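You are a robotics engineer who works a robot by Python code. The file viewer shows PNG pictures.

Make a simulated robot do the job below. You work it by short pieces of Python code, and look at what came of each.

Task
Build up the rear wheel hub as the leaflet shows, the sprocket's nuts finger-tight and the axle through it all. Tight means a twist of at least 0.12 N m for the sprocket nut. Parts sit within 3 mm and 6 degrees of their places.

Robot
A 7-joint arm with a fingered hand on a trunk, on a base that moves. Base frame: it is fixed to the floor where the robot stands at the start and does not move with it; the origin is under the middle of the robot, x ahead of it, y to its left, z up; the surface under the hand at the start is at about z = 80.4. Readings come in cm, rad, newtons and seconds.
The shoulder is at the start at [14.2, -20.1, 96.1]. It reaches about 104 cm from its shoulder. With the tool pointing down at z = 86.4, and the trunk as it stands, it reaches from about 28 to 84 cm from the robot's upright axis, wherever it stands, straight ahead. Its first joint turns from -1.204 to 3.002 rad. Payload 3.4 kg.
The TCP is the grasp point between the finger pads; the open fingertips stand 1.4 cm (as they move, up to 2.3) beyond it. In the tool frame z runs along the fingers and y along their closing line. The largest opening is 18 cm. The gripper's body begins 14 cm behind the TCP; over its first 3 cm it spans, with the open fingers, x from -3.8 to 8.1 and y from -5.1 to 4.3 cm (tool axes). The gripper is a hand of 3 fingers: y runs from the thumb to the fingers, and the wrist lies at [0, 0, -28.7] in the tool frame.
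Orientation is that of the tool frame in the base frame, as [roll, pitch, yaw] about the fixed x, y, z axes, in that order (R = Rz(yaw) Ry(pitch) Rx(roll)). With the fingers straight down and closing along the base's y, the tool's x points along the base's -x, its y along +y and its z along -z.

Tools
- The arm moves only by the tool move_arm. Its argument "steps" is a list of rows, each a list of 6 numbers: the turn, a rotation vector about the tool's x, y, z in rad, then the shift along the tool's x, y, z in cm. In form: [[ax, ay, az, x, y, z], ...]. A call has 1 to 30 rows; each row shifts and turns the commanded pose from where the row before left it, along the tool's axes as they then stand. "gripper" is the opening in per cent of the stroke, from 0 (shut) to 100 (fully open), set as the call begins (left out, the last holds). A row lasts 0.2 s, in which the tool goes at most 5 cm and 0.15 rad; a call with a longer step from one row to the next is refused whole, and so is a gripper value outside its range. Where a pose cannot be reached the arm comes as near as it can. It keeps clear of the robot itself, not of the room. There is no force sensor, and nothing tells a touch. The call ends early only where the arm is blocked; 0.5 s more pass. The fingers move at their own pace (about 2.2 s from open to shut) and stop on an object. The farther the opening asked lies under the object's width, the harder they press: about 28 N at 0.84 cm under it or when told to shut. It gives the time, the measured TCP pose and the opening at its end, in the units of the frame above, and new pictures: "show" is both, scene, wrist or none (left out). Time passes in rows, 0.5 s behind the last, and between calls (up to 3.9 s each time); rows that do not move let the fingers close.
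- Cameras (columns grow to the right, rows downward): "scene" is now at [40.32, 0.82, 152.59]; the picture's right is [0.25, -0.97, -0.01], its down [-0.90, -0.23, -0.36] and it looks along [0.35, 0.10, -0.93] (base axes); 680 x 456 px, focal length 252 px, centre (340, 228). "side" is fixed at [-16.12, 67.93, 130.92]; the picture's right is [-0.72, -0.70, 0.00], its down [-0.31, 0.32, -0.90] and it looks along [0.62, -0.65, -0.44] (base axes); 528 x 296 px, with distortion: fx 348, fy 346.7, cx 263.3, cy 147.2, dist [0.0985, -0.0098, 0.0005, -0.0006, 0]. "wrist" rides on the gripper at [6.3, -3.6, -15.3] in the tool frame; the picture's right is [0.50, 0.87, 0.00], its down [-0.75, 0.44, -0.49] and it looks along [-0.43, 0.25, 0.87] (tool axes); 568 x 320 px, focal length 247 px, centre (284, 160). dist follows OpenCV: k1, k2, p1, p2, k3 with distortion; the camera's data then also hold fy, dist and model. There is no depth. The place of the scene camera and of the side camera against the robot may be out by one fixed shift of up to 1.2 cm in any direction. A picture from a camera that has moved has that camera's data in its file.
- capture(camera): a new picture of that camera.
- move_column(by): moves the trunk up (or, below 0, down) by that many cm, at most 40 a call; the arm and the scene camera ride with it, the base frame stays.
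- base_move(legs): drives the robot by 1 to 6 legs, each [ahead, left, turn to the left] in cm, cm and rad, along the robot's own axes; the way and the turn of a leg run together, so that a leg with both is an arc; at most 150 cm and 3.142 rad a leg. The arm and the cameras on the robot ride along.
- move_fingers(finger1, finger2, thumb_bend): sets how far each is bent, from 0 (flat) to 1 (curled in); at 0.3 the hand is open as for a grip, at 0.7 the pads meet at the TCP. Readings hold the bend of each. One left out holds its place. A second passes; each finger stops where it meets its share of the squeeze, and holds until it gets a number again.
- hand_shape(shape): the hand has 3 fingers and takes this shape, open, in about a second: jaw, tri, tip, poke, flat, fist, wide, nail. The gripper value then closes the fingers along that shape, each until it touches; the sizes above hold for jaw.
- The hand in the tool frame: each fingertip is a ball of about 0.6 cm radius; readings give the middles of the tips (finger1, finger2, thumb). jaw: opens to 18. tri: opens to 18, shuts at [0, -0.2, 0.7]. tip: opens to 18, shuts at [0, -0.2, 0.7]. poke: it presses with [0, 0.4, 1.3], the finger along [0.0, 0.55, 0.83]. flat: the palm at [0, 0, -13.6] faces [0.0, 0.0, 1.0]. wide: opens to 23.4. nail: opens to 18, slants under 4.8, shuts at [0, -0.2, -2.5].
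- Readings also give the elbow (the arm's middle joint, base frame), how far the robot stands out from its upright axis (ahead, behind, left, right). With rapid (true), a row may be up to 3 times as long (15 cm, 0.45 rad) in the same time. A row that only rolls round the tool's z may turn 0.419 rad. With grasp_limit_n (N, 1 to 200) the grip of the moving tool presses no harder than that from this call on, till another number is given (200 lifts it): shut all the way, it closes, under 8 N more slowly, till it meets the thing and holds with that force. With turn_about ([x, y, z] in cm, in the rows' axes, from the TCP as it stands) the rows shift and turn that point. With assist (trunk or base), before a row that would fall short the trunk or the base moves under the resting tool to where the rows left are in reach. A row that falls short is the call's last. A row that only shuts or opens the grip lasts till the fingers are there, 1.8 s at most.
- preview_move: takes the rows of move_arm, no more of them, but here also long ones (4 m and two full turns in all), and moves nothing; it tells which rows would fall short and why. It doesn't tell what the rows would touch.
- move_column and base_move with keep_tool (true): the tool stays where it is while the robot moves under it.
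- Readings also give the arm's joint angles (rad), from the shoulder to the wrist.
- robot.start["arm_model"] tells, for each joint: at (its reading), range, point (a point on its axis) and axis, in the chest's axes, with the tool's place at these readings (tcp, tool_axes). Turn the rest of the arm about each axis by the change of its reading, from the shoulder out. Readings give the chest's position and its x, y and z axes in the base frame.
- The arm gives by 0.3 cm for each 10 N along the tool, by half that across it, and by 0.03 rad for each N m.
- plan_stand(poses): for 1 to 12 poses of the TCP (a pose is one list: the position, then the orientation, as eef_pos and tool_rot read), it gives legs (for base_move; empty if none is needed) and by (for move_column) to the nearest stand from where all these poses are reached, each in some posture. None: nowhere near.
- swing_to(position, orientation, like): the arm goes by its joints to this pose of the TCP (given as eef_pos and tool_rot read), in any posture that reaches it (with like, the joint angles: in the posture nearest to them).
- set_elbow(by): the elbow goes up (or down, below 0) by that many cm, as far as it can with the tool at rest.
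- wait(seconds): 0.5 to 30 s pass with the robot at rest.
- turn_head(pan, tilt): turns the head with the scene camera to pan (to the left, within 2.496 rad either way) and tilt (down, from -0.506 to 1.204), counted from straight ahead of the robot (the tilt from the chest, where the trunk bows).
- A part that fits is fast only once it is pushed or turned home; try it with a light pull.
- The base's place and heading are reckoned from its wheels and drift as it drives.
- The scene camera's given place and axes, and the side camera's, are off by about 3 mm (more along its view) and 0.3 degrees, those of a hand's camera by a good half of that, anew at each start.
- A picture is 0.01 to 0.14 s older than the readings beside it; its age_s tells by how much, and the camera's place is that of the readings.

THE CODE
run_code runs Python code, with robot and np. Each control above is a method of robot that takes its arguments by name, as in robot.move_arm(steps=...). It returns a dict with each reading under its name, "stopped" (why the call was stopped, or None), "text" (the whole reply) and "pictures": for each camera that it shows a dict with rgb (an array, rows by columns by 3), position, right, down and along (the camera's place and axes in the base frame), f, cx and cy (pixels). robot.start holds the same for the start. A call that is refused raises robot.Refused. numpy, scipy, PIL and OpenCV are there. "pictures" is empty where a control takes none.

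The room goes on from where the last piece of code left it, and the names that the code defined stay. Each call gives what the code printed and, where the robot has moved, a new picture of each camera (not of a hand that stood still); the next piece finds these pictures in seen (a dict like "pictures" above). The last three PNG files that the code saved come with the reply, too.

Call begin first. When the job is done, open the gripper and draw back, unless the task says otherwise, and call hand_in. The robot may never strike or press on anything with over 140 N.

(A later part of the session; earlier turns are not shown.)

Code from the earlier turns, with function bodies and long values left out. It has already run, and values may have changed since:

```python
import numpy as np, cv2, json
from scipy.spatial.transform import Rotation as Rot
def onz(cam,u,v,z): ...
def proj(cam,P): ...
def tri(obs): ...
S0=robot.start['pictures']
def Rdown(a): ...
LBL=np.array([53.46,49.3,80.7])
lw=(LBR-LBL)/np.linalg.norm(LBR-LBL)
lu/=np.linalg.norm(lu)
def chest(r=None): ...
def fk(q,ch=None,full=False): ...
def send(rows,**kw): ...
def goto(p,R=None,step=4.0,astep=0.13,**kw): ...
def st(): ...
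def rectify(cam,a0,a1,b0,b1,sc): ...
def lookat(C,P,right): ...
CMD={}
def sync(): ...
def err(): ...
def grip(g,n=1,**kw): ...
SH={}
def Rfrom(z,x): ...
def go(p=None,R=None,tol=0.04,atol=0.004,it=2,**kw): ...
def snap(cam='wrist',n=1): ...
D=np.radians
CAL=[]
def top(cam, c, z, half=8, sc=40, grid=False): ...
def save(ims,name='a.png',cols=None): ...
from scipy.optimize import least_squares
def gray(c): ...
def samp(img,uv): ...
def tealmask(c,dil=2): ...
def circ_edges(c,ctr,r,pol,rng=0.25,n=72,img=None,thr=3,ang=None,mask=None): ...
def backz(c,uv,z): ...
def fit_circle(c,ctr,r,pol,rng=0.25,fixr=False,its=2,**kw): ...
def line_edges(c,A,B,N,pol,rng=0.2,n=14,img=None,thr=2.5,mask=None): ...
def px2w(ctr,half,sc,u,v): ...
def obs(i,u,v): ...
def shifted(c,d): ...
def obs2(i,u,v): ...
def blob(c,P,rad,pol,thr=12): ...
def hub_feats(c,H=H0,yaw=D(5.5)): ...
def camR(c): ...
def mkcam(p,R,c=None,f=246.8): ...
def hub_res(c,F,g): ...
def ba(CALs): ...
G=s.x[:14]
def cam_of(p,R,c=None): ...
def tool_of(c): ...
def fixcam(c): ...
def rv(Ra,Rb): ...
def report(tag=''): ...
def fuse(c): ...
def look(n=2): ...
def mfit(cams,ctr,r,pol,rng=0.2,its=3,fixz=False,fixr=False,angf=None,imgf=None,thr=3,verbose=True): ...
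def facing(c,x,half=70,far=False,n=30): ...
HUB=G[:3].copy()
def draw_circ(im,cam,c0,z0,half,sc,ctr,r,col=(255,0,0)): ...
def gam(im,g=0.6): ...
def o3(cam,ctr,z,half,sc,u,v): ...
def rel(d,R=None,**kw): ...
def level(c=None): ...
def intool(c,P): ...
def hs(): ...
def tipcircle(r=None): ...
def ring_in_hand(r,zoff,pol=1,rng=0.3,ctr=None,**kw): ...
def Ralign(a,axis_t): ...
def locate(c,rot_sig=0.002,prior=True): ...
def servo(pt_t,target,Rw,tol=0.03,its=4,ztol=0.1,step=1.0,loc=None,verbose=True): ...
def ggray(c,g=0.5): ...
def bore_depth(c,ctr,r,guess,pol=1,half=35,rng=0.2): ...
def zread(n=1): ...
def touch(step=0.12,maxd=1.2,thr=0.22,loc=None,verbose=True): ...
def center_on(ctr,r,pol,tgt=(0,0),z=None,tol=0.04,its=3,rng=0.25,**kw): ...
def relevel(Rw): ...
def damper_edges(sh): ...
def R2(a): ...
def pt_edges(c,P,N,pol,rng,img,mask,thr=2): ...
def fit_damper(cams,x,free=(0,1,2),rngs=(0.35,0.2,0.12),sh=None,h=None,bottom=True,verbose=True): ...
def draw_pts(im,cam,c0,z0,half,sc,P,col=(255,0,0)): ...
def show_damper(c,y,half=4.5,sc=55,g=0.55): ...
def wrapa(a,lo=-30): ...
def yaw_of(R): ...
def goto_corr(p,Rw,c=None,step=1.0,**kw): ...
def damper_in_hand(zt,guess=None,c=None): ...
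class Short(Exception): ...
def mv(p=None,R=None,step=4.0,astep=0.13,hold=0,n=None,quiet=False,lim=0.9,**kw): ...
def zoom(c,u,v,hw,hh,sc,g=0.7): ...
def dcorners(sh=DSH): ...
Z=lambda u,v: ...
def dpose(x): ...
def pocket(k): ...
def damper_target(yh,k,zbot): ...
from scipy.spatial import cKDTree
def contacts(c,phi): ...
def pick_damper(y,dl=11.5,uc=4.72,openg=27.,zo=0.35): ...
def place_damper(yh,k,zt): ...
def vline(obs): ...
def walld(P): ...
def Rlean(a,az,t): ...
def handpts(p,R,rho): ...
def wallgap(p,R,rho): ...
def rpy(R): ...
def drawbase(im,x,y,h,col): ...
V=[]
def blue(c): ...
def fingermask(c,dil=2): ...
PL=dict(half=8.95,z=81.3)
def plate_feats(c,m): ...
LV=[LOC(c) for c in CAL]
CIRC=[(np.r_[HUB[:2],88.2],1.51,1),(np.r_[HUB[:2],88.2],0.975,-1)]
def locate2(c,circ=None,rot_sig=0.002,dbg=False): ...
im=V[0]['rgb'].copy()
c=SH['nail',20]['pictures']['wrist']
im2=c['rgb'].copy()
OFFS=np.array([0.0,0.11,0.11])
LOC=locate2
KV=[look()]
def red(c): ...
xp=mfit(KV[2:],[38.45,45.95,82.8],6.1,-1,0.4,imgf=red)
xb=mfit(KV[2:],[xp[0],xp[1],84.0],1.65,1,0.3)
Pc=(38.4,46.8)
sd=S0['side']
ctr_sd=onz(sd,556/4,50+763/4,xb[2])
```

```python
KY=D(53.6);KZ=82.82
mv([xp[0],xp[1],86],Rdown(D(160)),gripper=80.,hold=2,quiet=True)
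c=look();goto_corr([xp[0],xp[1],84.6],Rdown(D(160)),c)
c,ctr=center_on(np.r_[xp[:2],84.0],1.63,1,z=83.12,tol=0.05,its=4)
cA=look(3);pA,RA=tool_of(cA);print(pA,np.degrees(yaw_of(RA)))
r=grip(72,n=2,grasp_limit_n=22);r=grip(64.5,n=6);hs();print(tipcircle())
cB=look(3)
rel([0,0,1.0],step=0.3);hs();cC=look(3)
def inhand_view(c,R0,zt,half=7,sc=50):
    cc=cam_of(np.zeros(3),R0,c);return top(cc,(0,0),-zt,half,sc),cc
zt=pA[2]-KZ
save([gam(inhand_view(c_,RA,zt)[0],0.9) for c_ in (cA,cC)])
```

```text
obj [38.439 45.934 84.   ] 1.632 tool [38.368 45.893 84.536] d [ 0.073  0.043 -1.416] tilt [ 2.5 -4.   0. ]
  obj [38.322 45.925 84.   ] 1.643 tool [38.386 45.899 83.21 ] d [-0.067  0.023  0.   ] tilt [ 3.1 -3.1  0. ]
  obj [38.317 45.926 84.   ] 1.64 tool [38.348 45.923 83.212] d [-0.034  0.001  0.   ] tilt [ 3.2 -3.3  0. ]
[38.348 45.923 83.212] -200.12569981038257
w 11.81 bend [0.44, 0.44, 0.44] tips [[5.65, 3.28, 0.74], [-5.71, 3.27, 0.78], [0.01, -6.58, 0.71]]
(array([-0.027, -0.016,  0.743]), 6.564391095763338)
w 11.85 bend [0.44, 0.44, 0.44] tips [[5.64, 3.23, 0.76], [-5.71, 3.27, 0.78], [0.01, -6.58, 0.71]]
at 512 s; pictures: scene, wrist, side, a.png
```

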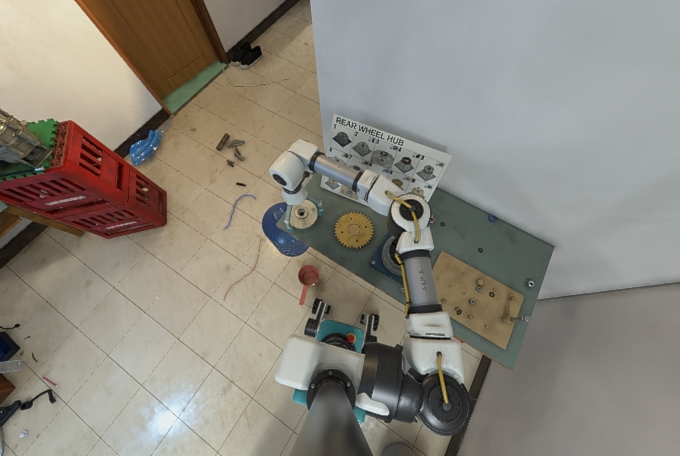

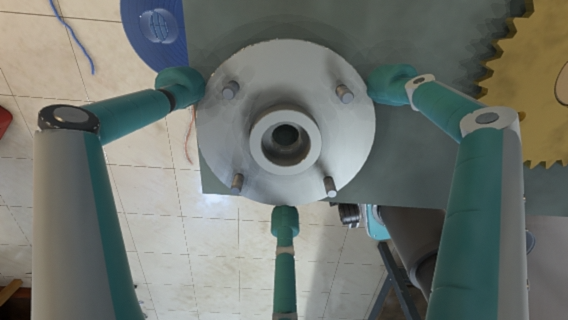

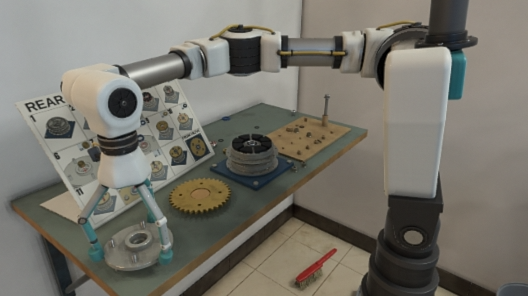

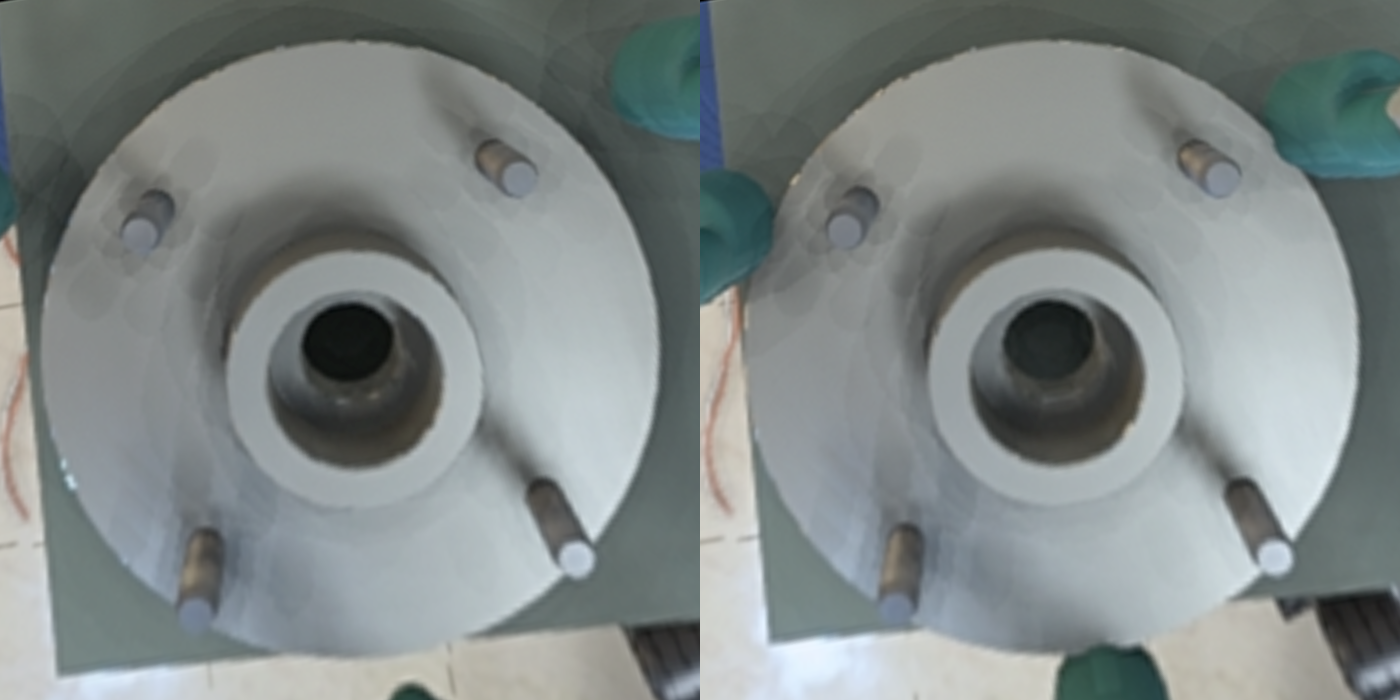

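```python
def bluish(c):
    im=c['rgb'].astype(np.float32);return im[...,2]*2-im[...,0]
def carrier_in_hand(c,zt,uv0=None,verbose=True):
    cc=cam_of(np.zeros(3),Rdown(0),c)
    f1=fit_circle(cc,[0,0,-zt],6.19,-1,0.3,img=red(cc),its=3);f2=fit_circle(cc,np.r_[f1[0][:2],-zt+1.18],1.63,1,0.25,its=3)
    U=[]
    for u in uv0:
        P=backz(cc,u,-zt+1.6);f=fit_circle(cc,P,0.34,-1,0.15,img=bluish(cc),its=2,n=24,thr=2,fixr=True);U.append(proj(cc,f[0]))
    U=np.array(U)
    def g(x):
        P=backz(cc,U,x[3])[:,:2]-x[:2];k=np.round((np.arctan2(P[:,1],P[:,0])-x[2])/(np.pi/2));a=x[2]+k*np.pi/2
        return np.r_[(P-x[4]*np.c_[np.cos(a),np.sin(a)]).ravel(),(x[:2]-f1[0][:2])*3]
    P=backz(cc,U[0],-zt+1.6);s=least_squares(g,[0,0,np.arctan2(P[1],P[0]),-zt+1.6,4.8])
    if verbose:print('plate',f1[0],round(f1[1],3),'boss',f2[0],round(f2[1],3),'studs',np.degrees(s.x[2]).round(2),'h',round(s.x[3]+zt,2),'r',s.x[4].round(3),'res',np.abs(s.fun).max().round(3))
    return f1[0],s.x[2],U
_,ccC=inhand_view(cC,RA,zt)
uv0=[proj(ccC,np.r_[px2w((0,0),7,50,u-700,v),-zt]) for u,v in [(846,230),(1221,178),(1273,556),(897,607)]]
kc,ky,U=carrier_in_hand(cC,zt,uv0);carrier_in_hand(cA,zt,uv0);print(np.degrees(yaw_of(RA))%360)
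rel([0,0,9.5],step=1.2);hs()
kc,ky,U=carrier_in_hand(look(),zt,U)
```

```text
plate [-0.035 -0.001 -0.392] 6.15 boss [-0.028  0.025  0.788] 1.628 studs -106.5 h 1.85 r 4.765 res 0.044
plate [ 0.014 -0.011 -0.392] 6.182 boss [0.031 0.009 0.788] 1.639 studs -106.35 h 1.89 r 4.766 res 0.044
159.87430018961743
w 11.87 bend [0.44, 0.44, 0.44] tips [[5.64, 3.23, 0.76], [-5.71, 3.27, 0.78], [0.01, -6.58, 0.71]]
plate [-0.031  0.03  -0.392] 6.132 boss [-0.044  0.031  0.788] 1.623 studs -106.37 h 1.78 r 4.788 res 0.049
at 515 s; pictures: scene, wrist, side
```

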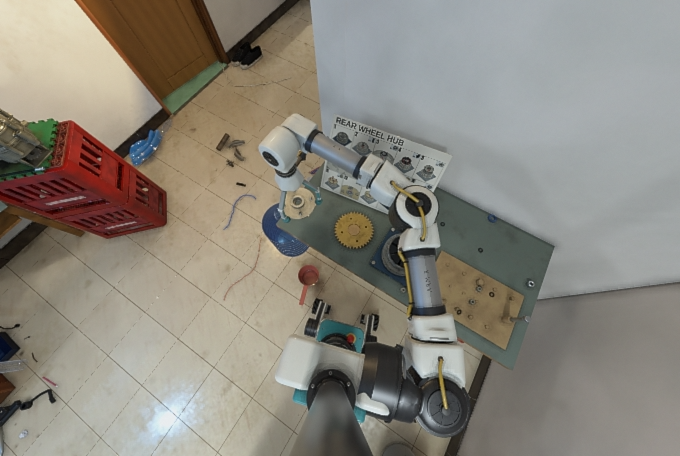

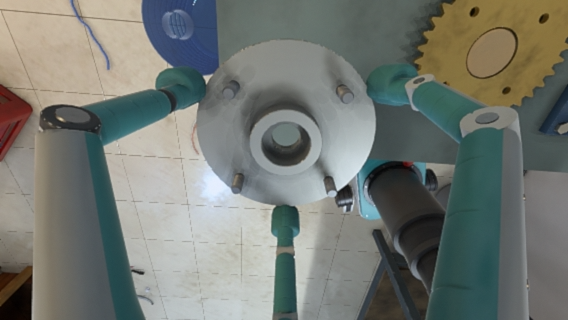

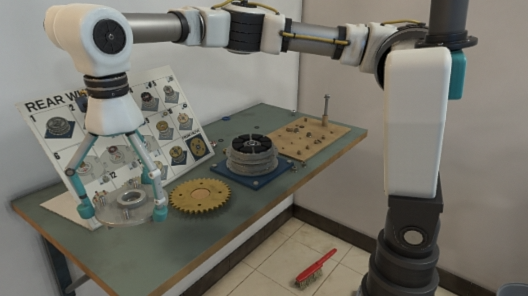

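```python
HELD=[]   # discs (centre in tool frame, radius) that hide the hub
_fm=fingermask
def fingermask(c,dil=2):
    m=_fm(c,dil).astype(np.uint8);cc=cam_of(np.zeros(3),np.eye(3))
    for ctr,r_ in HELD:
        a=np.linspace(0,2*np.pi,60);uv=proj(cc,np.array(ctr)+r_*np.stack([np.cos(a),np.sin(a),0*a],-1));cv2.fillPoly(m,[np.int32(uv)],1)
    return m>0
HELD=[([0,0,0.4],6.35),([0,0,1.2],6.35)];CIRC=[]
Rw=Rdown(G[3]+D(45)-ky);print(np.degrees(yaw_of(Rw))%360)
mv([44,25,94],Rw,step=2,quiet=True);mv([HUB[0],HUB[1]-0.1,93.2],Rw,step=2,hold=3,quiet=True)
kc,ky,U=carrier_in_hand(look(),zt,U);hs()
c=locate2(snap(n=2),dbg=True)
pt=Rdown(0).T@np.r_[kc[:2],-zt-2.8]
c=servo(pt,np.r_[HUB[:2],89.05],Rw,tol=0.04,its=4)
im=top(c,HUB,86,12,30);save(gam(im,0.8))
```

```text
156.92006818840667
plate [-0.083  0.005 -0.392] 6.129 boss [-0.084  0.008  0.788] 1.63 studs -107.01 h 1.81 r 4.761 res 0.055
w 11.82 bend [0.43, 0.44, 0.44] tips [[5.68, 3.33, 0.68], [-5.71, 3.27, 0.78], [0.01, -6.58, 0.71]]
n 41 2 [] med 0.75 [-0.024  0.18   0.029] [1.6 0.2 1.6]
  at [48.491  5.628 90.193] d [-0.149  0.173 -1.143] rot [ 6.2  0.1 -6.4] shift [-0.024  0.158  0.095]
  at [48.276  5.948 89.087] d [ 0.066 -0.147 -0.037] rot [-5.5 -1.   1.3] shift [-0.014  0.181  0.014]
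  at [48.381  5.786 88.896] d [-0.039  0.015  0.154] rot [1.5 3.8 1.3] shift [0.011 0.154 0.01 ]
  at [48.33   5.842 89.156] d [ 0.012 -0.041 -0.106] rot [2.9 3.  1.3] shift [-0.061  0.106  0.094]
at 526 s; pictures: scene, wrist, side, a.png
```

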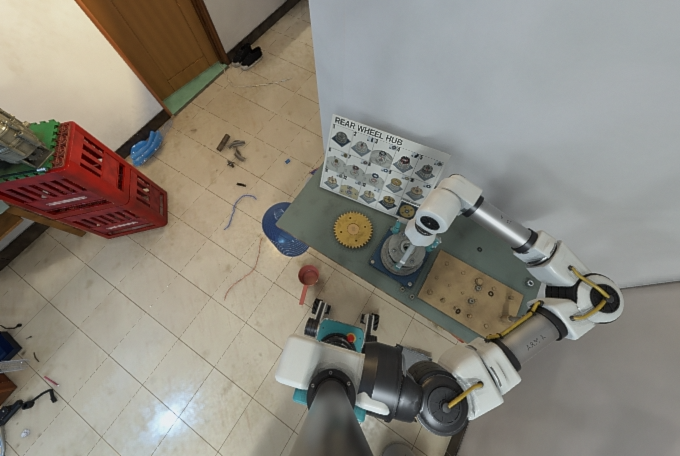

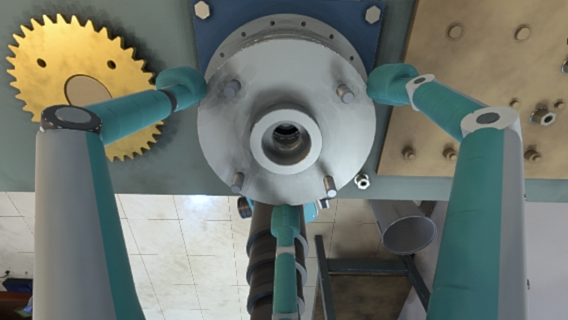

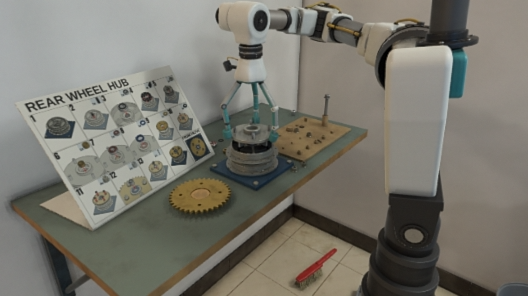

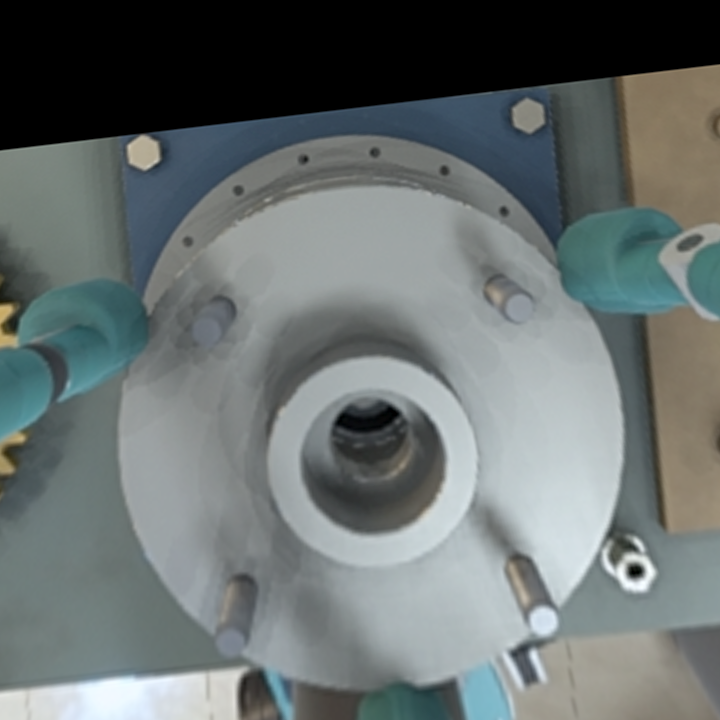

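```python
def blob(c,P,rad,pol,thr=12):
    uv=proj(c,P)
    if not(6<uv[0]<562 and 6<uv[1]<314): return None
    t=np.linspace(-rad,rad,21);X,Y=np.meshgrid(t,t);rr=np.hypot(X,Y)
    P=np.array(P,float);P0=P.copy();g=gray(c)
    if '_tm' not in c:c['_tm']=tealmask(c)
    m=c['_tm']
    for it in range(4):
        Q=P+np.stack([X,Y,0*X],-1);u=proj(c,Q);I=samp(g,u)*pol
        if m[np.clip(u[...,1].astype(int),0,319),np.clip(u[...,0].astype(int),0,567)].any(): return None
        ring=I[(rr>rad*0.75)&(rr<=rad)];bg=np.median(ring);pk=I[rr<rad*0.55].max()
        if pk-bg<(thr if pol>0 else 14): return None
        if it==3 and ring.max()-bg>0.6*(pk-bg): return None
        W=np.clip((I-bg)/(pk-bg)-0.35,0,0.4)*(rr<rad*0.8)
        P=P+np.array([(W*X).sum(),(W*Y).sum(),0])/W.sum()
    if np.linalg.norm(P-P0)>0.35:return None
    return proj(c,P)
c=snap(n=3);c1=locate2(c,dbg=True);kc,ky,U=carrier_in_hand(c1,zt,U)
p,R=tool_of(c1);print(p+R@pt,np.degrees(yaw_of(R)+ky)%90)
im=c['rgb'].copy();im[fingermask(c)]//=2
for k in range(20):
    a=G[3]+D(18*k);P=HUB+[G[10]*np.cos(a),G[10]*np.sin(a),-G[11]];b=blob(c1,P,0.36,-1,25)
    if b is not None:print(k,b-proj(c1,P))
save(zoom(dict(rgb=im),284,110,130,110,4,0.9))
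```

```text
n 27 2 [] med 1.18 [-0.063  0.113  0.041] [0.4 1.2 1.5]
plate [-0.103  0.027 -0.392] 6.114 boss [-0.101  0.015  0.788] 1.625 studs -107.15 h 1.82 r 4.739 res 0.049
[48.329  5.855 89.102] 49.69417941027166
at 526 s; pictures: a.png
```

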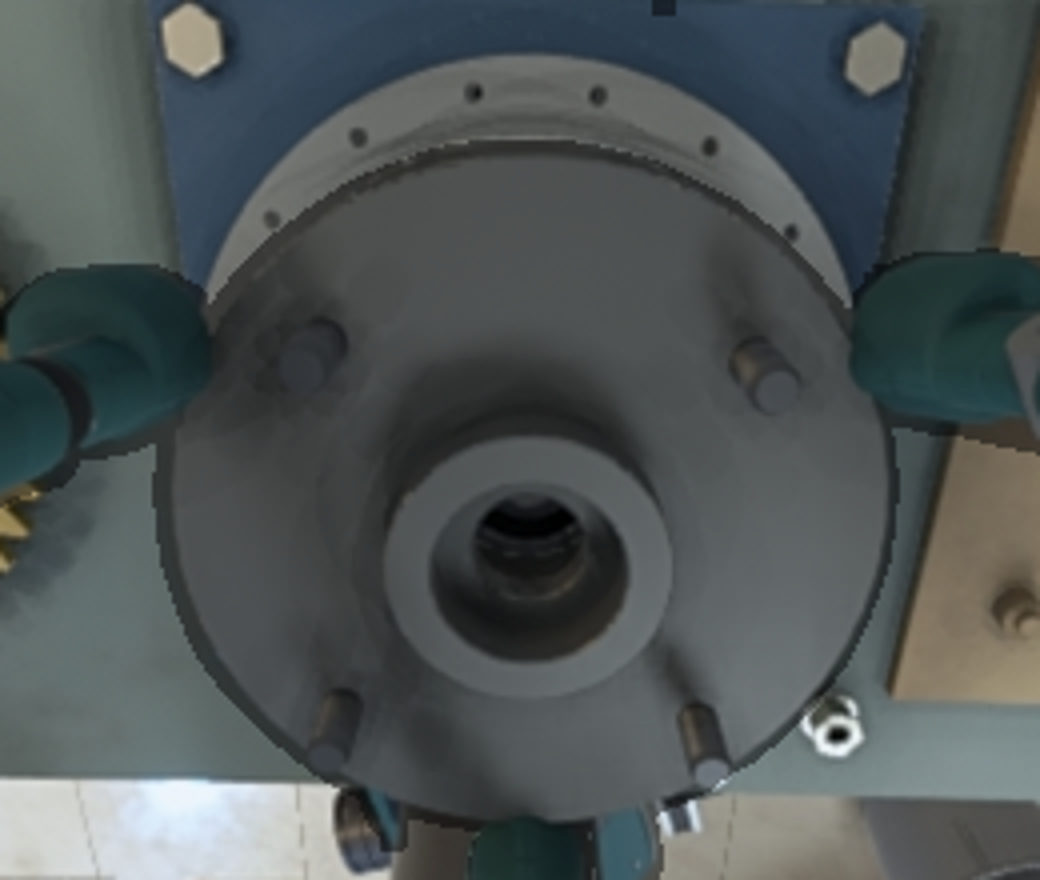

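```python
HOLES=[HUB+[G[10]*np.cos(G[3]+D(10+20*k)),G[10]*np.sin(G[3]+D(10+20*k)),-G[11]] for k in range(18)]
BOLTS=[HUB+[G[8]*np.cos(G[3]+D(45+90*k)),G[8]*np.sin(G[3]+D(45+90*k)),-G[9]] for k in range(4)]
EXTRA=[]
def locate2(c,circ=None,rot_sig=0.002,dbg=False):
    c0=fuse(c);m=fingermask(c0);circ=CIRC if circ is None else circ;R=camR(c0);d=np.r_[OFFS,0,0,0.002]
    c=dict(c);c['_tm']=tealmask(c);d0=d.copy()
    mk=lambda d:mkcam(c0['position']+d[:3],Rot.from_rotvec(d[3:]).as_matrix()@R,c)
    g=gray(c)
    for it in range(2):
        c1=mk(d);Fp=plate_feats(c1,m);Fb=[];Fc=[]
        for P,rad,pol in [(P,1.05,1) for P in BOLTS]+[(P,0.36,-1) for P in HOLES]+EXTRA:
            b=blob(c1,P,rad,pol,25)
            if b is not None and not m[int(b[1]),int(b[0])]:Fb.append((P,b))
        for ctr,r_,pol in circ:
            uv=circ_edges(c1,ctr,r_,pol,0.22 if it==0 else 0.13,img=g,mask=m,thr=4,n=48)
            if len(uv):Fc.append((ctr,r_,uv))
        def res(d):
            cc=mk(d);o=[]
            for n,uv in Fp:o.append(((backz(cc,uv,PL['z'])-HUB)@n-PL['half'])/0.1)
            for P,b in Fb:o.append((proj(cc,P)-b)/0.2)
            for ctr,r_,uv in Fc:o.append((np.linalg.norm(backz(cc,uv,ctr[2])[:,:2]-ctr[:2],axis=1)-r_)/0.03)
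            return np.concatenate(o) if o else np.zeros(0)
        def f(d):
            r_=res(d);return np.r_[np.sign(r_)*np.sqrt(np.log1p(r_**2/2)*2),(d[:3]-d0[:3])/0.07,(d[3:]-d0[3:])/rot_sig]
        d=least_squares(f,d+1e-5,x_scale=[.05]*3+[.002]*3).x
    o=mk(d);o['shift']=d[:3]
    if dbg:print('n',sum(len(x[1]) for x in Fp),len(Fb),[len(x[2]) for x in Fc],'med',np.median(np.abs(res(d))).round(2),d[:3],(d[3:]*1000).round(1))
    return o
LOC=locate2
c1=locate2(c,dbg=True)
zt2=zt+0.08
kc,ky,U=carrier_in_hand(c1,zt2,U);pt=Rdown(0).T@np.r_[kc[:2],-zt2-2.8];Rw=Rdown(G[3]+D(45)-ky)
c=servo(pt,np.r_[HUB[:2],89.0],Rw,tol=0.04,its=4,ztol=0.15)
for i in range(4):
    rel([0,0,-0.25],step=0.125);c=LOC(snap());p,R=tool_of(c);k2,ky2,_=carrier_in_hand(c,zt2,U);print(p+R@pt,'lag',round(p[2]-CMD['p'][2],2),np.degrees(yaw_of(R)+ky2)%90)
    if i==0:lag0=p[2]-CMD['p'][2]
    if p[2]-CMD['p'][2]-lag0>0.2:break
```

```text
n 26 8 [] med 0.59 [-0.07   0.064  0.097] [0.9 1.1 2.6]
plate [-0.073  0.046 -0.472] 6.146 boss [-0.068  0.035  0.708] 1.634 studs -107.17 h 1.83 r 4.767 res 0.048
  at [48.3    5.773 89.08 ] d [ 0.042  0.028 -0.08 ] rot [ 2.1  3.3 14.2] shift [-0.07   0.063  0.1  ]
  at [48.374  5.771 88.963] d [-0.032  0.03   0.037] rot [-0.3  1.  -1.6] shift [-0.049  0.118  0.166]
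  at [48.329  5.805 89.054] d [ 0.013 -0.004 -0.054] rot [-1.7  0.5 -1.4] shift [-0.05   0.132  0.077]
plate [-0.095  0.037 -0.472] 6.135 boss [-0.096  0.033  0.708] 1.631 studs -107.91 h 1.84 r 4.755 res 0.043
[48.331  5.76  88.755] lag 0.14 49.885450247679444
plate [-0.083  0.003 -0.472] 6.132 boss [-0.087  0.004  0.708] 1.632 studs -107.5 h 1.81 r 4.774 res 0.062
[48.28   5.798 88.585] lag 0.22 50.30508867176866
plate [-0.091  0.011 -0.472] 6.132 boss [-0.083  0.008  0.708] 1.632 studs -107.79 h 1.84 r 4.77 res 0.031
[48.309  5.857 88.368] lag 0.26 50.03032415211595
plate [-0.12   0.039 -0.472] 6.126 boss [-0.108  0.033  0.708] 1.628 studs -107.67 h 1.74 r 4.794 res 0.053
[48.262  5.883 88.1  ] lag 0.24 50.18563752459653
at 534 s; pictures: scene, wrist, side
```

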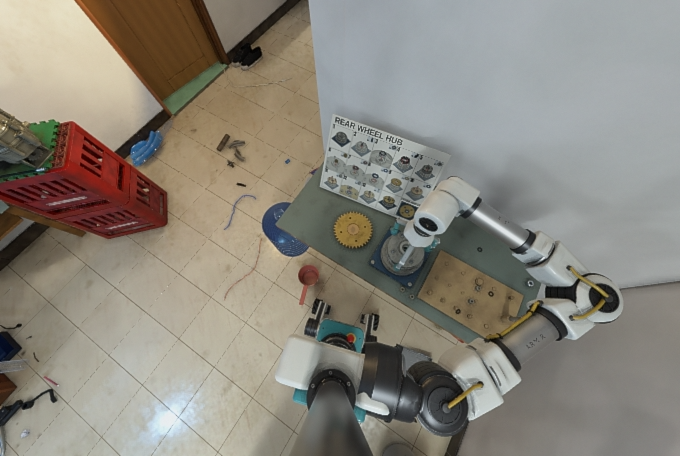

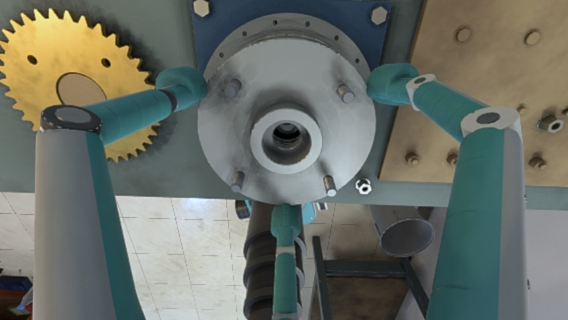

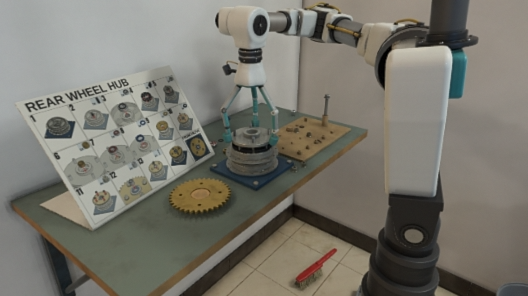

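```python
rel([0.05,-0.06,0],R=Rot.from_euler('z',D(0.4)).as_matrix()@CMD['R'])
for i in range(10):
    rel([0,0,-0.25],step=0.125);c=LOC(snap());p,R=tool_of(c);k2,ky2,_=carrier_in_hand(c,zt2,U);print(p+R@pt,'lag',round(p[2]-CMD['p'][2],2),np.degrees(yaw_of(R)+ky2)%90)
    if p[2]-CMD['p'][2]-0.22>0.22:break
hs()
```

```text
plate [-0.122  0.039 -0.472] 6.119 boss [-0.11   0.036  0.708] 1.625 studs -108.28 h 1.82 r 4.738 res 0.047
[48.278  5.773 87.746] lag 0.14 50.06312846686461
plate [-0.115  0.002 -0.472] 6.111 boss [-0.108 -0.     0.708] 1.626 studs -107.91 h 1.84 r 4.748 res 0.041
[48.382  5.752 87.55 ] lag 0.19 50.39892076029821
plate [-0.128 -0.007 -0.472] 6.106 boss [-0.132 -0.019  0.708] 1.621 studs -107.81 h 1.84 r 4.741 res 0.03
[48.357  5.725 87.343] lag 0.23 50.488596851923546
plate [-0.116 -0.007 -0.472] 6.103 boss [-0.118 -0.01   0.708] 1.622 studs -107.51 h 1.78 r 4.757 res 0.041
[48.365  5.772 87.106] lag 0.25 50.79211089671969
plate [-0.116 -0.005 -0.472] 6.105 boss [-0.116 -0.005  0.708] 1.621 studs -107.96 h 1.85 r 4.739 res 0.036
[48.351  5.724 86.836] lag 0.23 50.35514998621932
plate [-0.154  0.03  -0.472] 6.129 boss [-0.156  0.035  0.708] 1.627 studs -107.86 h 1.88 r 4.73 res 0.025
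[48.304  5.758 86.793] lag 0.43 50.41085170258975
plate [-0.116  0.052 -0.472] 6.178 boss [-0.121  0.059  0.708] 1.644 studs -108.08 h 1.85 r 4.803 res 0.039
[48.285  5.763 86.654] lag 0.54 50.37561812557283
w 11.72 bend [0.43, 0.44, 0.44] tips [[5.8, 3.44, 0.64], [-5.55, 3.34, 0.79], [-0.1, -6.46, 0.71]]
at 545 s; pictures: scene, wrist, side
```

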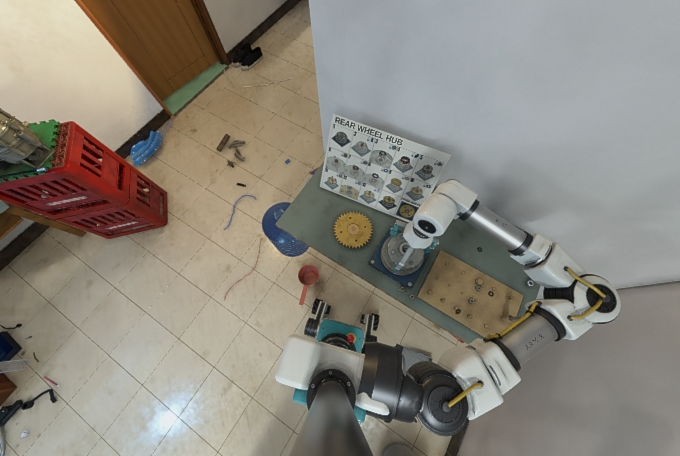

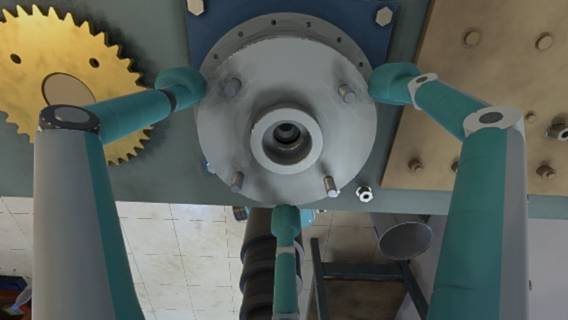

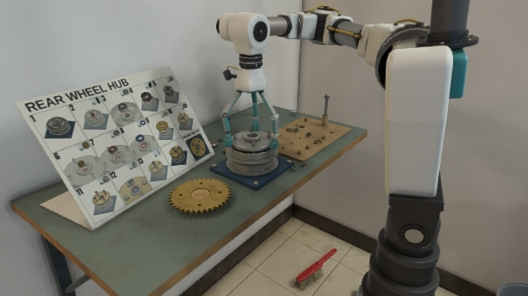

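```python
rel([0,0,0.25]);r=grip(80,n=5);HELD=[];rel([0,0,3.2]);r=grip(33,n=5)
sync();mv(np.r_[HUB[:2]-OFFS[:2],92.6],Rdown(D(157)),hold=2,quiet=True)
c=servo(np.zeros(3),np.r_[HUB[:2],91.25],Rdown(D(157)),tol=0.1,its=3,ztol=0.15)
z_,pr=touch(step=0.12,maxd=1.0,thr=0.2,loc=LOC);print(z_,pr,'plate top',z_-1.385)
rel([0,0,-0.55],step=0.15,hold=3);c=LOC(snap());print(tool_of(c)[0],CMD['p']);hs()
rel([0,0,3.0]);r=grip(70,n=4)
V=[]
for a in (157,247,67):
    mv(np.r_[HUB[:2],93.5],Rdown(D(a)),hold=2,quiet=True);V.append(locate2(snap(n=2),dbg=True))
xb=mfit(V,np.r_[HUB[:2],90.7],1.63,1,0.3);xo=mfit(V,xb[:3],2.38,-1,0.2,thr=2);xh=mfit(V,np.r_[HUB[:2],89.5],0.96,1,0.3,angf=lambda c,x:facing(c,x,80))
save([gam(top(c,HUB,89.5,6.5,40,False),0.8) for c in V])
```

```text
at [48.295  5.784 92.706] d [ 0.047  0.017 -1.456] rot [-0.4 -3.  -0.4] shift [-0.07   0.109  0.169]
  at [48.356  5.751 91.206] d [-0.014  0.05   0.044] rot [-1.4 -1.9  1.2] shift [-0.014  0.098  0.059]
cmd [91.14 91.02 90.9  90.78 90.66 90.54] z [91.2  91.09 90.96 90.9  90.87 90.91]
90.9115735868671 0.3102151914326896 plate top 89.5265735868671
[48.383  5.786 90.866] [48.389  5.708 89.994]
w 5.98 bend [0.57, 0.57, 0.57] tips [[3.19, 1.8, 0.76], [-3.11, 1.79, 0.73], [-0.02, -3.58, 0.69]]
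n 60 10 [] med 0.49 [0.027 0.171 0.099] [ 1.9 -1.4  1.8]
n 74 11 [] med 0.45 [ 0.039  0.1   -0.012] [ 1.2 -0.2  2.3]
n 59 10 [] med 0.54 [0.001 0.059 0.092] [-0.2 -0.8  3. ]
[48.316  5.733 90.702  1.626] n [72, 72, 72] med 0.012
[48.317  5.732 90.686  2.381] n [72, 72, 72] med 0.012
[48.33   5.735 89.564  0.983] n [30, 29, 30] med 0.012
at 570 s; pictures: scene, wrist, side, a.png
```

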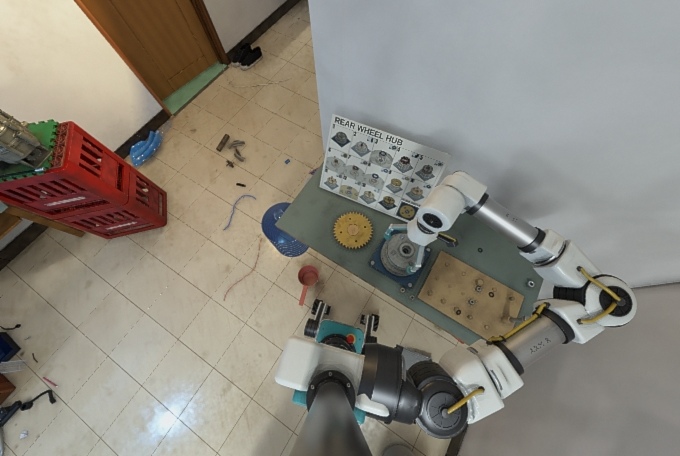

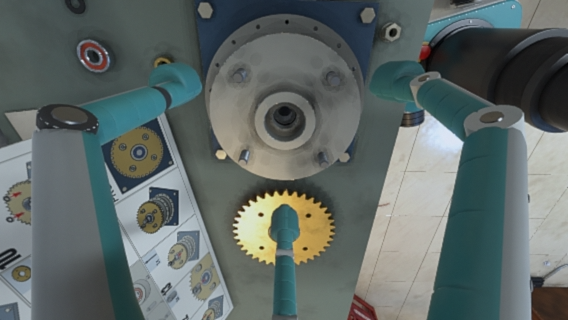

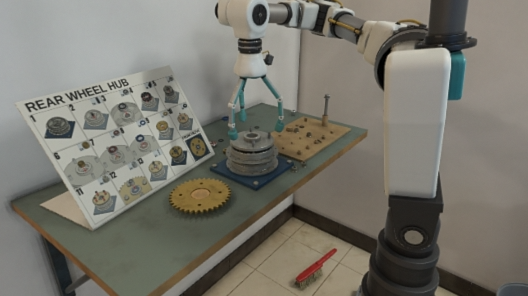

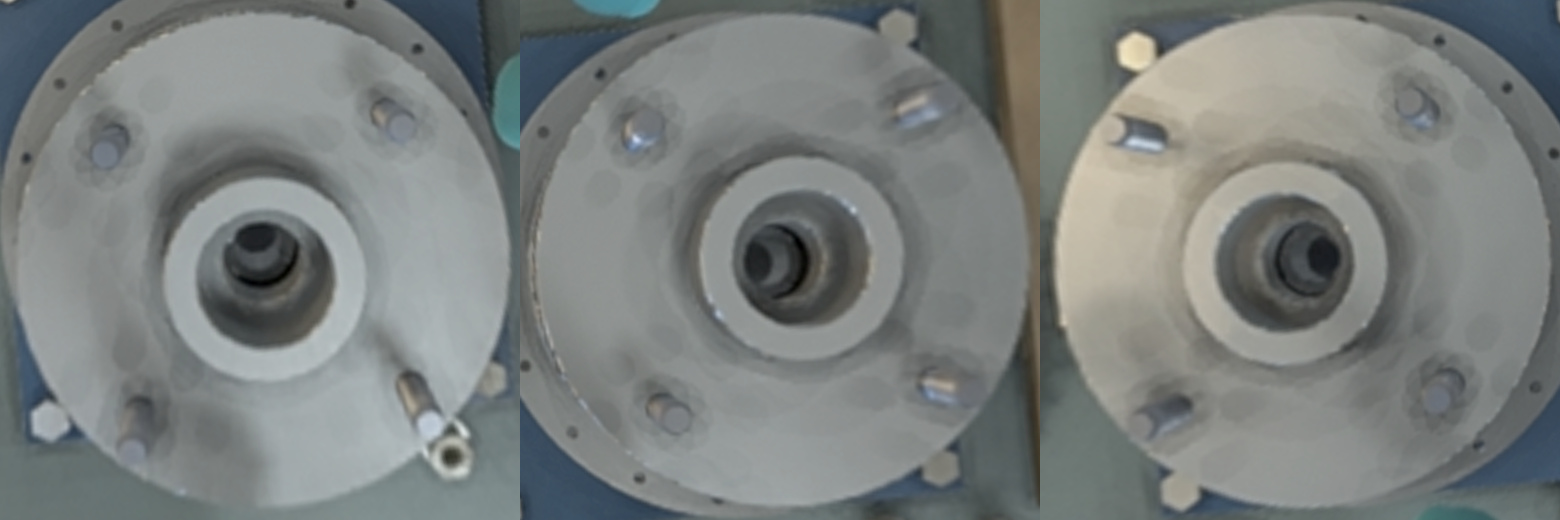

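```python
KC=np.array([48.318,5.733])
CIRC=[(np.r_[KC,90.7],1.626,1),(np.r_[KC,90.7],2.381,-1)]
def handpts(p,R,rho,nail=False):
    P=[]
    for az in (30,150,270):
        d=np.array([np.cos(D(az)),np.sin(D(az)),0]);t=d*rho+[0,0,0.7];kn=d*(rho*0.55+5.2)+[0,0,-7.3];b=d*3+[0,0,-14.5]
        if nail:t=d*rho+[0,0,-2.5];kn=d*(rho*0.4+7.0)+[0,0,-8.3]
        P+=[(t+(kn-t)*s_,0.7+0.2*s_) for s_ in np.linspace(0,1,5)]+[(kn+(b-kn)*s_,0.9) for s_ in (0.33,0.66)]
    P+=[(np.array([0,0,-16.]),5.2),(np.array([0,0,-22.]),4.0),(np.array([6.5,-3.7,-16.5]),2.5),(np.array([0,0,-28.7]),6.0)]
    return [(p+R@q,r) for q,r in P]
_a,_b=np.meshgrid(np.linspace(0,42.3,60),np.linspace(0,30.3,45))
LEAF=(LBL+_a[...,None]*lw+_b[...,None]*lu).reshape(-1,3)
_back=np.array([0.974,0.228,0])
LEAF=np.vstack([LEAF,(LBL+_a[...,None]*lw+(_b[...,None]/30.3*19)*_back-[0,0,0.5]).reshape(-1,3),(LBL+_a[...,None]*lw+(_b[...,None]/30.3)*(19*_back)+(1-_b[...,None]/30.3)*lu*30.3).reshape(-1,3)])
LT=cKDTree(LEAF)
AXP=np.array([[51.0,-34.4,z] for z in np.arange(81,93.6,0.5)]);AT=cKDTree(AXP)
def gaps(p,R,rho,nail=False):
    H=handpts(np.array(p,float),R,rho,nail);Q=np.array([q for q,r in H]);rr=np.array([r for q,r in H])
    return dict(leaf=round((LT.query(Q)[0]-rr).min(),1),wall=round((walld(Q)-rr).min(),1),axle=round((AT.query(Q)[0]-rr).min()-1.2,1))
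for a in (-20,5,40,70,100,130,190,250,300):
    print(a,[gaps([62,4.7,z],Rdown(D(a)),2.7)['leaf'] for z in (82,85,88,92)],[gaps([69.3,4.5,z],Rdown(D(a)),3.0)['leaf'] for z in (81.5,85,88,92)])
```

```text
-20 [np.float64(2.5), np.float64(2.7), np.float64(3.4), np.float64(4.9)] [np.float64(-0.0), np.float64(0.6), np.float64(1.2), np.float64(2.3)]
5 [np.float64(-0.1), np.float64(1.3), np.float64(2.6), np.float64(4.5)] [np.float64(1.1), np.float64(1.9), np.float64(2.0), np.float64(1.6)]
40 [np.float64(0.4), np.float64(1.6), np.float64(3.0), np.float64(5.0)] [np.float64(0.4), np.float64(-0.5), np.float64(-0.5), np.float64(0.2)]
70 [np.float64(1.1), np.float64(2.6), np.float64(4.1), np.float64(6.0)] [np.float64(-0.4), np.float64(-0.6), np.float64(-0.2), np.float64(1.2)]
100 [np.float64(2.5), np.float64(2.7), np.float64(3.4), np.float64(4.9)] [np.float64(-0.0), np.float64(0.6), np.float64(1.2), np.float64(2.3)]
130 [np.float64(-0.1), np.float64(1.2), np.float64(2.6), np.float64(4.5)] [np.float64(1.1), np.float64(2.1), np.float64(1.5), np.float64(1.0)]
190 [np.float64(1.1), np.float64(2.6), np.float64(4.1), np.float64(6.0)] [np.float64(-0.4), np.float64(-0.9), np.float64(-0.2), np.float64(1.2)]
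250 [np.float64(-0.1), np.float64(1.2), np.float64(2.6), np.float64(4.5)] [np.float64(1.1), np.float64(2.1), np.float64(1.5), np.float64(1.0)]
300 [np.float64(0.7), np.float64(2.2), np.float64(3.7), np.float64(5.7)] [np.float64(-0.5), np.float64(-0.4), np.float64(-0.6), np.float64(0.8)]
at 570 s; pictures: none, as the robot has not moved
```

```python
mv(np.r_[HUB[:2],95],gripper=35.,quiet=True);mv([61.8,4.6,95],Rdown(D(5)),quiet=True)
V=[]
for a,z in ((5,87.5),(215,87.5),(95,86)):
    if a==215: mv(None,Rdown(D(110)),quiet=True)
    mv([61.8,4.6,z],Rdown(D(a)),hold=2,quiet=True);V.append(look(3))
save([gam(top(c,(61.8,4.6),81.3,2.5,100,True),0.8) for c in V])
```

```text
at 587 s; pictures: scene, wrist, side, a.png
```

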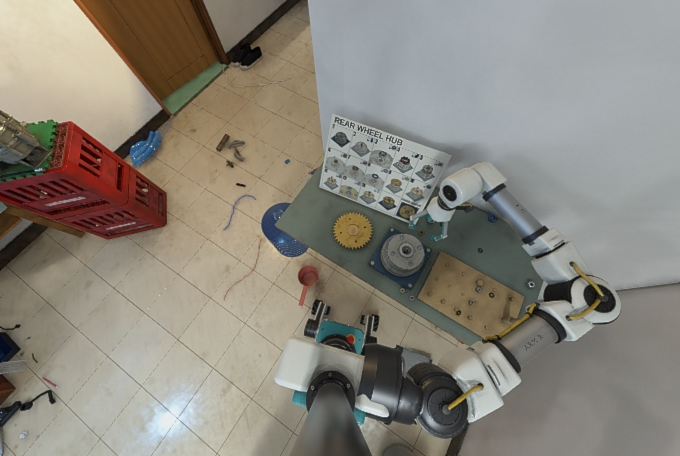

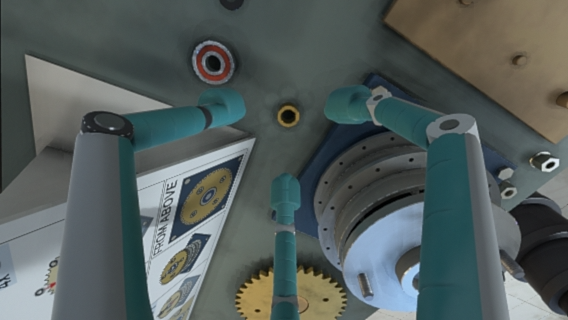

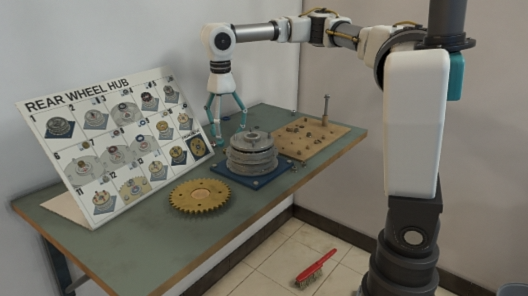

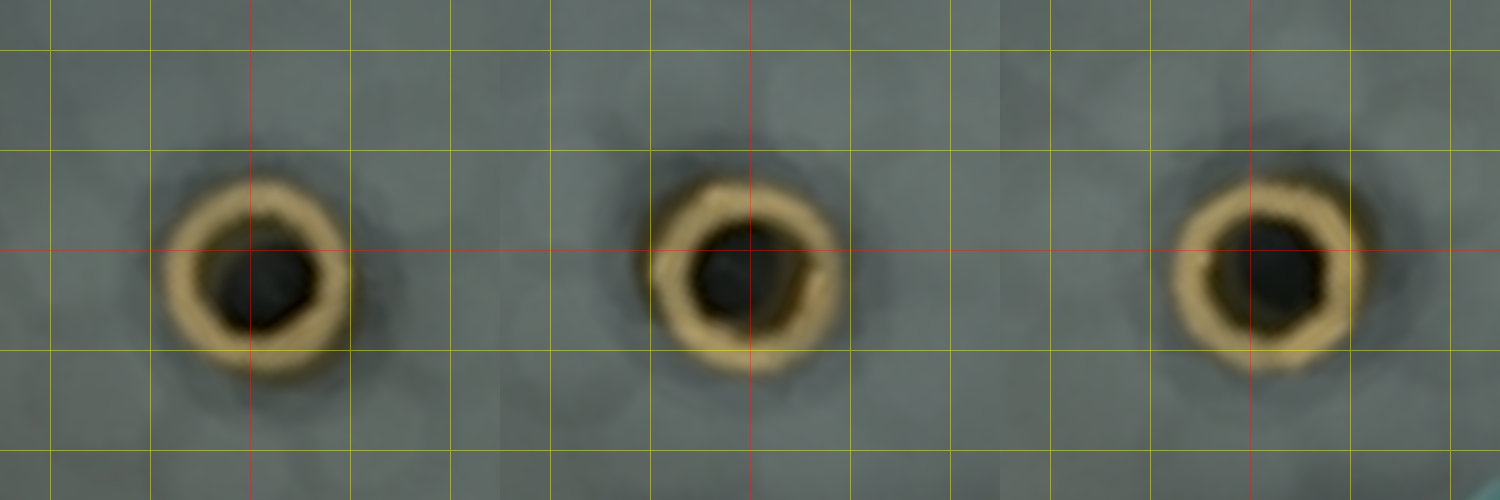

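```python
x1=mfit(V,[61.56,4.5,81.25],0.62,1,0.2,imgf=red);x2=mfit(V,x1[:3],0.92,-1,0.2,imgf=red)
mv([x1[0],x1[1],83.5],gripper=20.,hold=2,quiet=True);relevel(Rdown(D(95)))
c,ctr=center_on(x1[:3],0.62,1,z=81.75,rng=0.2,img=None)
z_,pr=touch(maxd=1.0);print(z_,pr,'table',z_-1.385)
TZ=z_-1.385
```

```text
[61.549  4.541 81.19   0.621] n [72, 72, 72] med 0.03
[61.518  4.545 81.125  0.922] n [72, 72, 72] med 0.033
  obj [61.434  4.55  81.19 ] 0.636 tool [61.499  4.517 83.765] d [-0.078  0.032 -2.015] tilt [-0.5  4.9  0. ]
  obj [61.57   4.552 81.19 ] 0.643 tool [61.447  4.656 81.713] d [ 0.121 -0.106  0.   ] tilt [-1.9  4.9  0. ]
  obj [61.54   4.561 81.19 ] 0.636 tool [61.534  4.637 81.486] d [ 0.005 -0.077  0.   ] tilt [-1.6  5.   0. ]
cmd [81.49 81.37 81.25] z [81.49 81.49 81.47]
81.47018581545666 0.22452523221299714 table 80.08518581545665
at 591 s; pictures: scene, wrist, side
```

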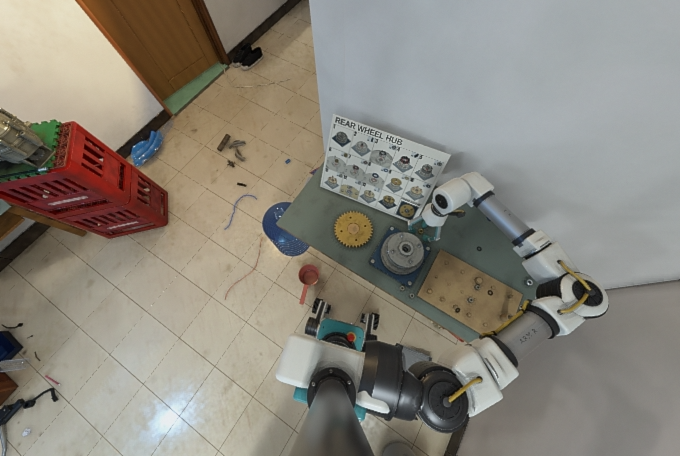

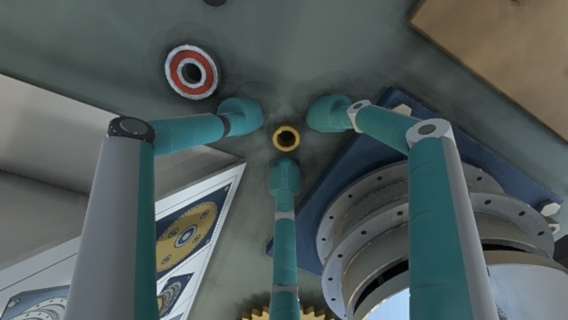

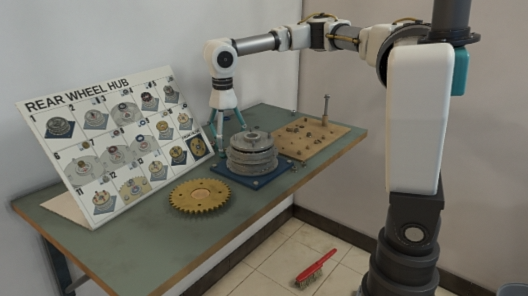

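```python
rel([0,0,pr+0.6]);c,ctr=center_on(np.r_[ctr[:2],81.25],0.62,1,z=81.75,rng=0.2,its=3)
p,R=tool_of(c);zt=p[2]-81.25;print('zt',zt)
r=grip(13,n=2,grasp_limit_n=5);r=grip(8.7,n=4);hs();print(tipcircle())
def ring_tool(r_,zt,pol=1,ctr=(0,0),rng=0.25,n=2,c=None,img=None,**kw):
    c=c or snap(n=n);cc=cam_of(np.zeros(3),Rdown(0),c)
    f=fit_circle(cc,[-ctr[0],ctr[1],-zt],r_,pol,rng,its=3,img=None if img is None else img(cc),**kw)
    return np.array([-f[0][0],f[0][1],zt]),round(f[1],3),round(f[3],3),cc
a=ring_tool(0.63,zt,img=red);print(a[:3]);c1=a[3]
rel([0,0,0.7],step=0.25);a=ring_tool(0.63,zt,img=red);print(a[:3]);c2=a[3];p2=tool_of(look())[0];print(p2)
r=grip(16,n=3);b=ring_tool(0.63,p2[2]-81.25,img=red);print(b[:3]);c3=b[3]
save([gam(top(c1,(0,0),-zt,2.5,90,True),0.8),gam(top(c2,(0,0),-zt,2.5,90,True),0.8),gam(top(c3,(0,0),-b[0][2],2.5,90,True),0.8)])
```

```text
obj [61.49   4.494 81.25 ] 0.631 tool [61.527  4.465 82.169] d [-0.041  0.027 -0.419] tilt [-2.7  5.   0. ]
  obj [61.476  4.518 81.25 ] 0.636 tool [61.464  4.546 81.686] d [ 0.01  -0.028  0.   ] tilt [-0.8  4.9  0. ]
zt 0.4363551120249838
w 1.88 bend [0.67, 0.67, 0.66] tips [[1.16, 0.64, 0.78], [-1.25, 0.68, 0.62], [-0.01, -1.42, 0.69]]
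(array([-0.056, -0.031,  0.697]), 1.3894305465022556)
(array([-0.025, -0.086,  0.436]), np.float64(0.645), np.float64(0.012))
(array([-0.018, -0.089,  0.436]), np.float64(0.654), np.float64(0.012))
[61.573  4.482 82.43 ]
(array([-0.275, -0.062,  1.18 ]), np.float64(0.627), np.float64(0.01))
at 598 s; pictures: scene, wrist, side, a.png
```

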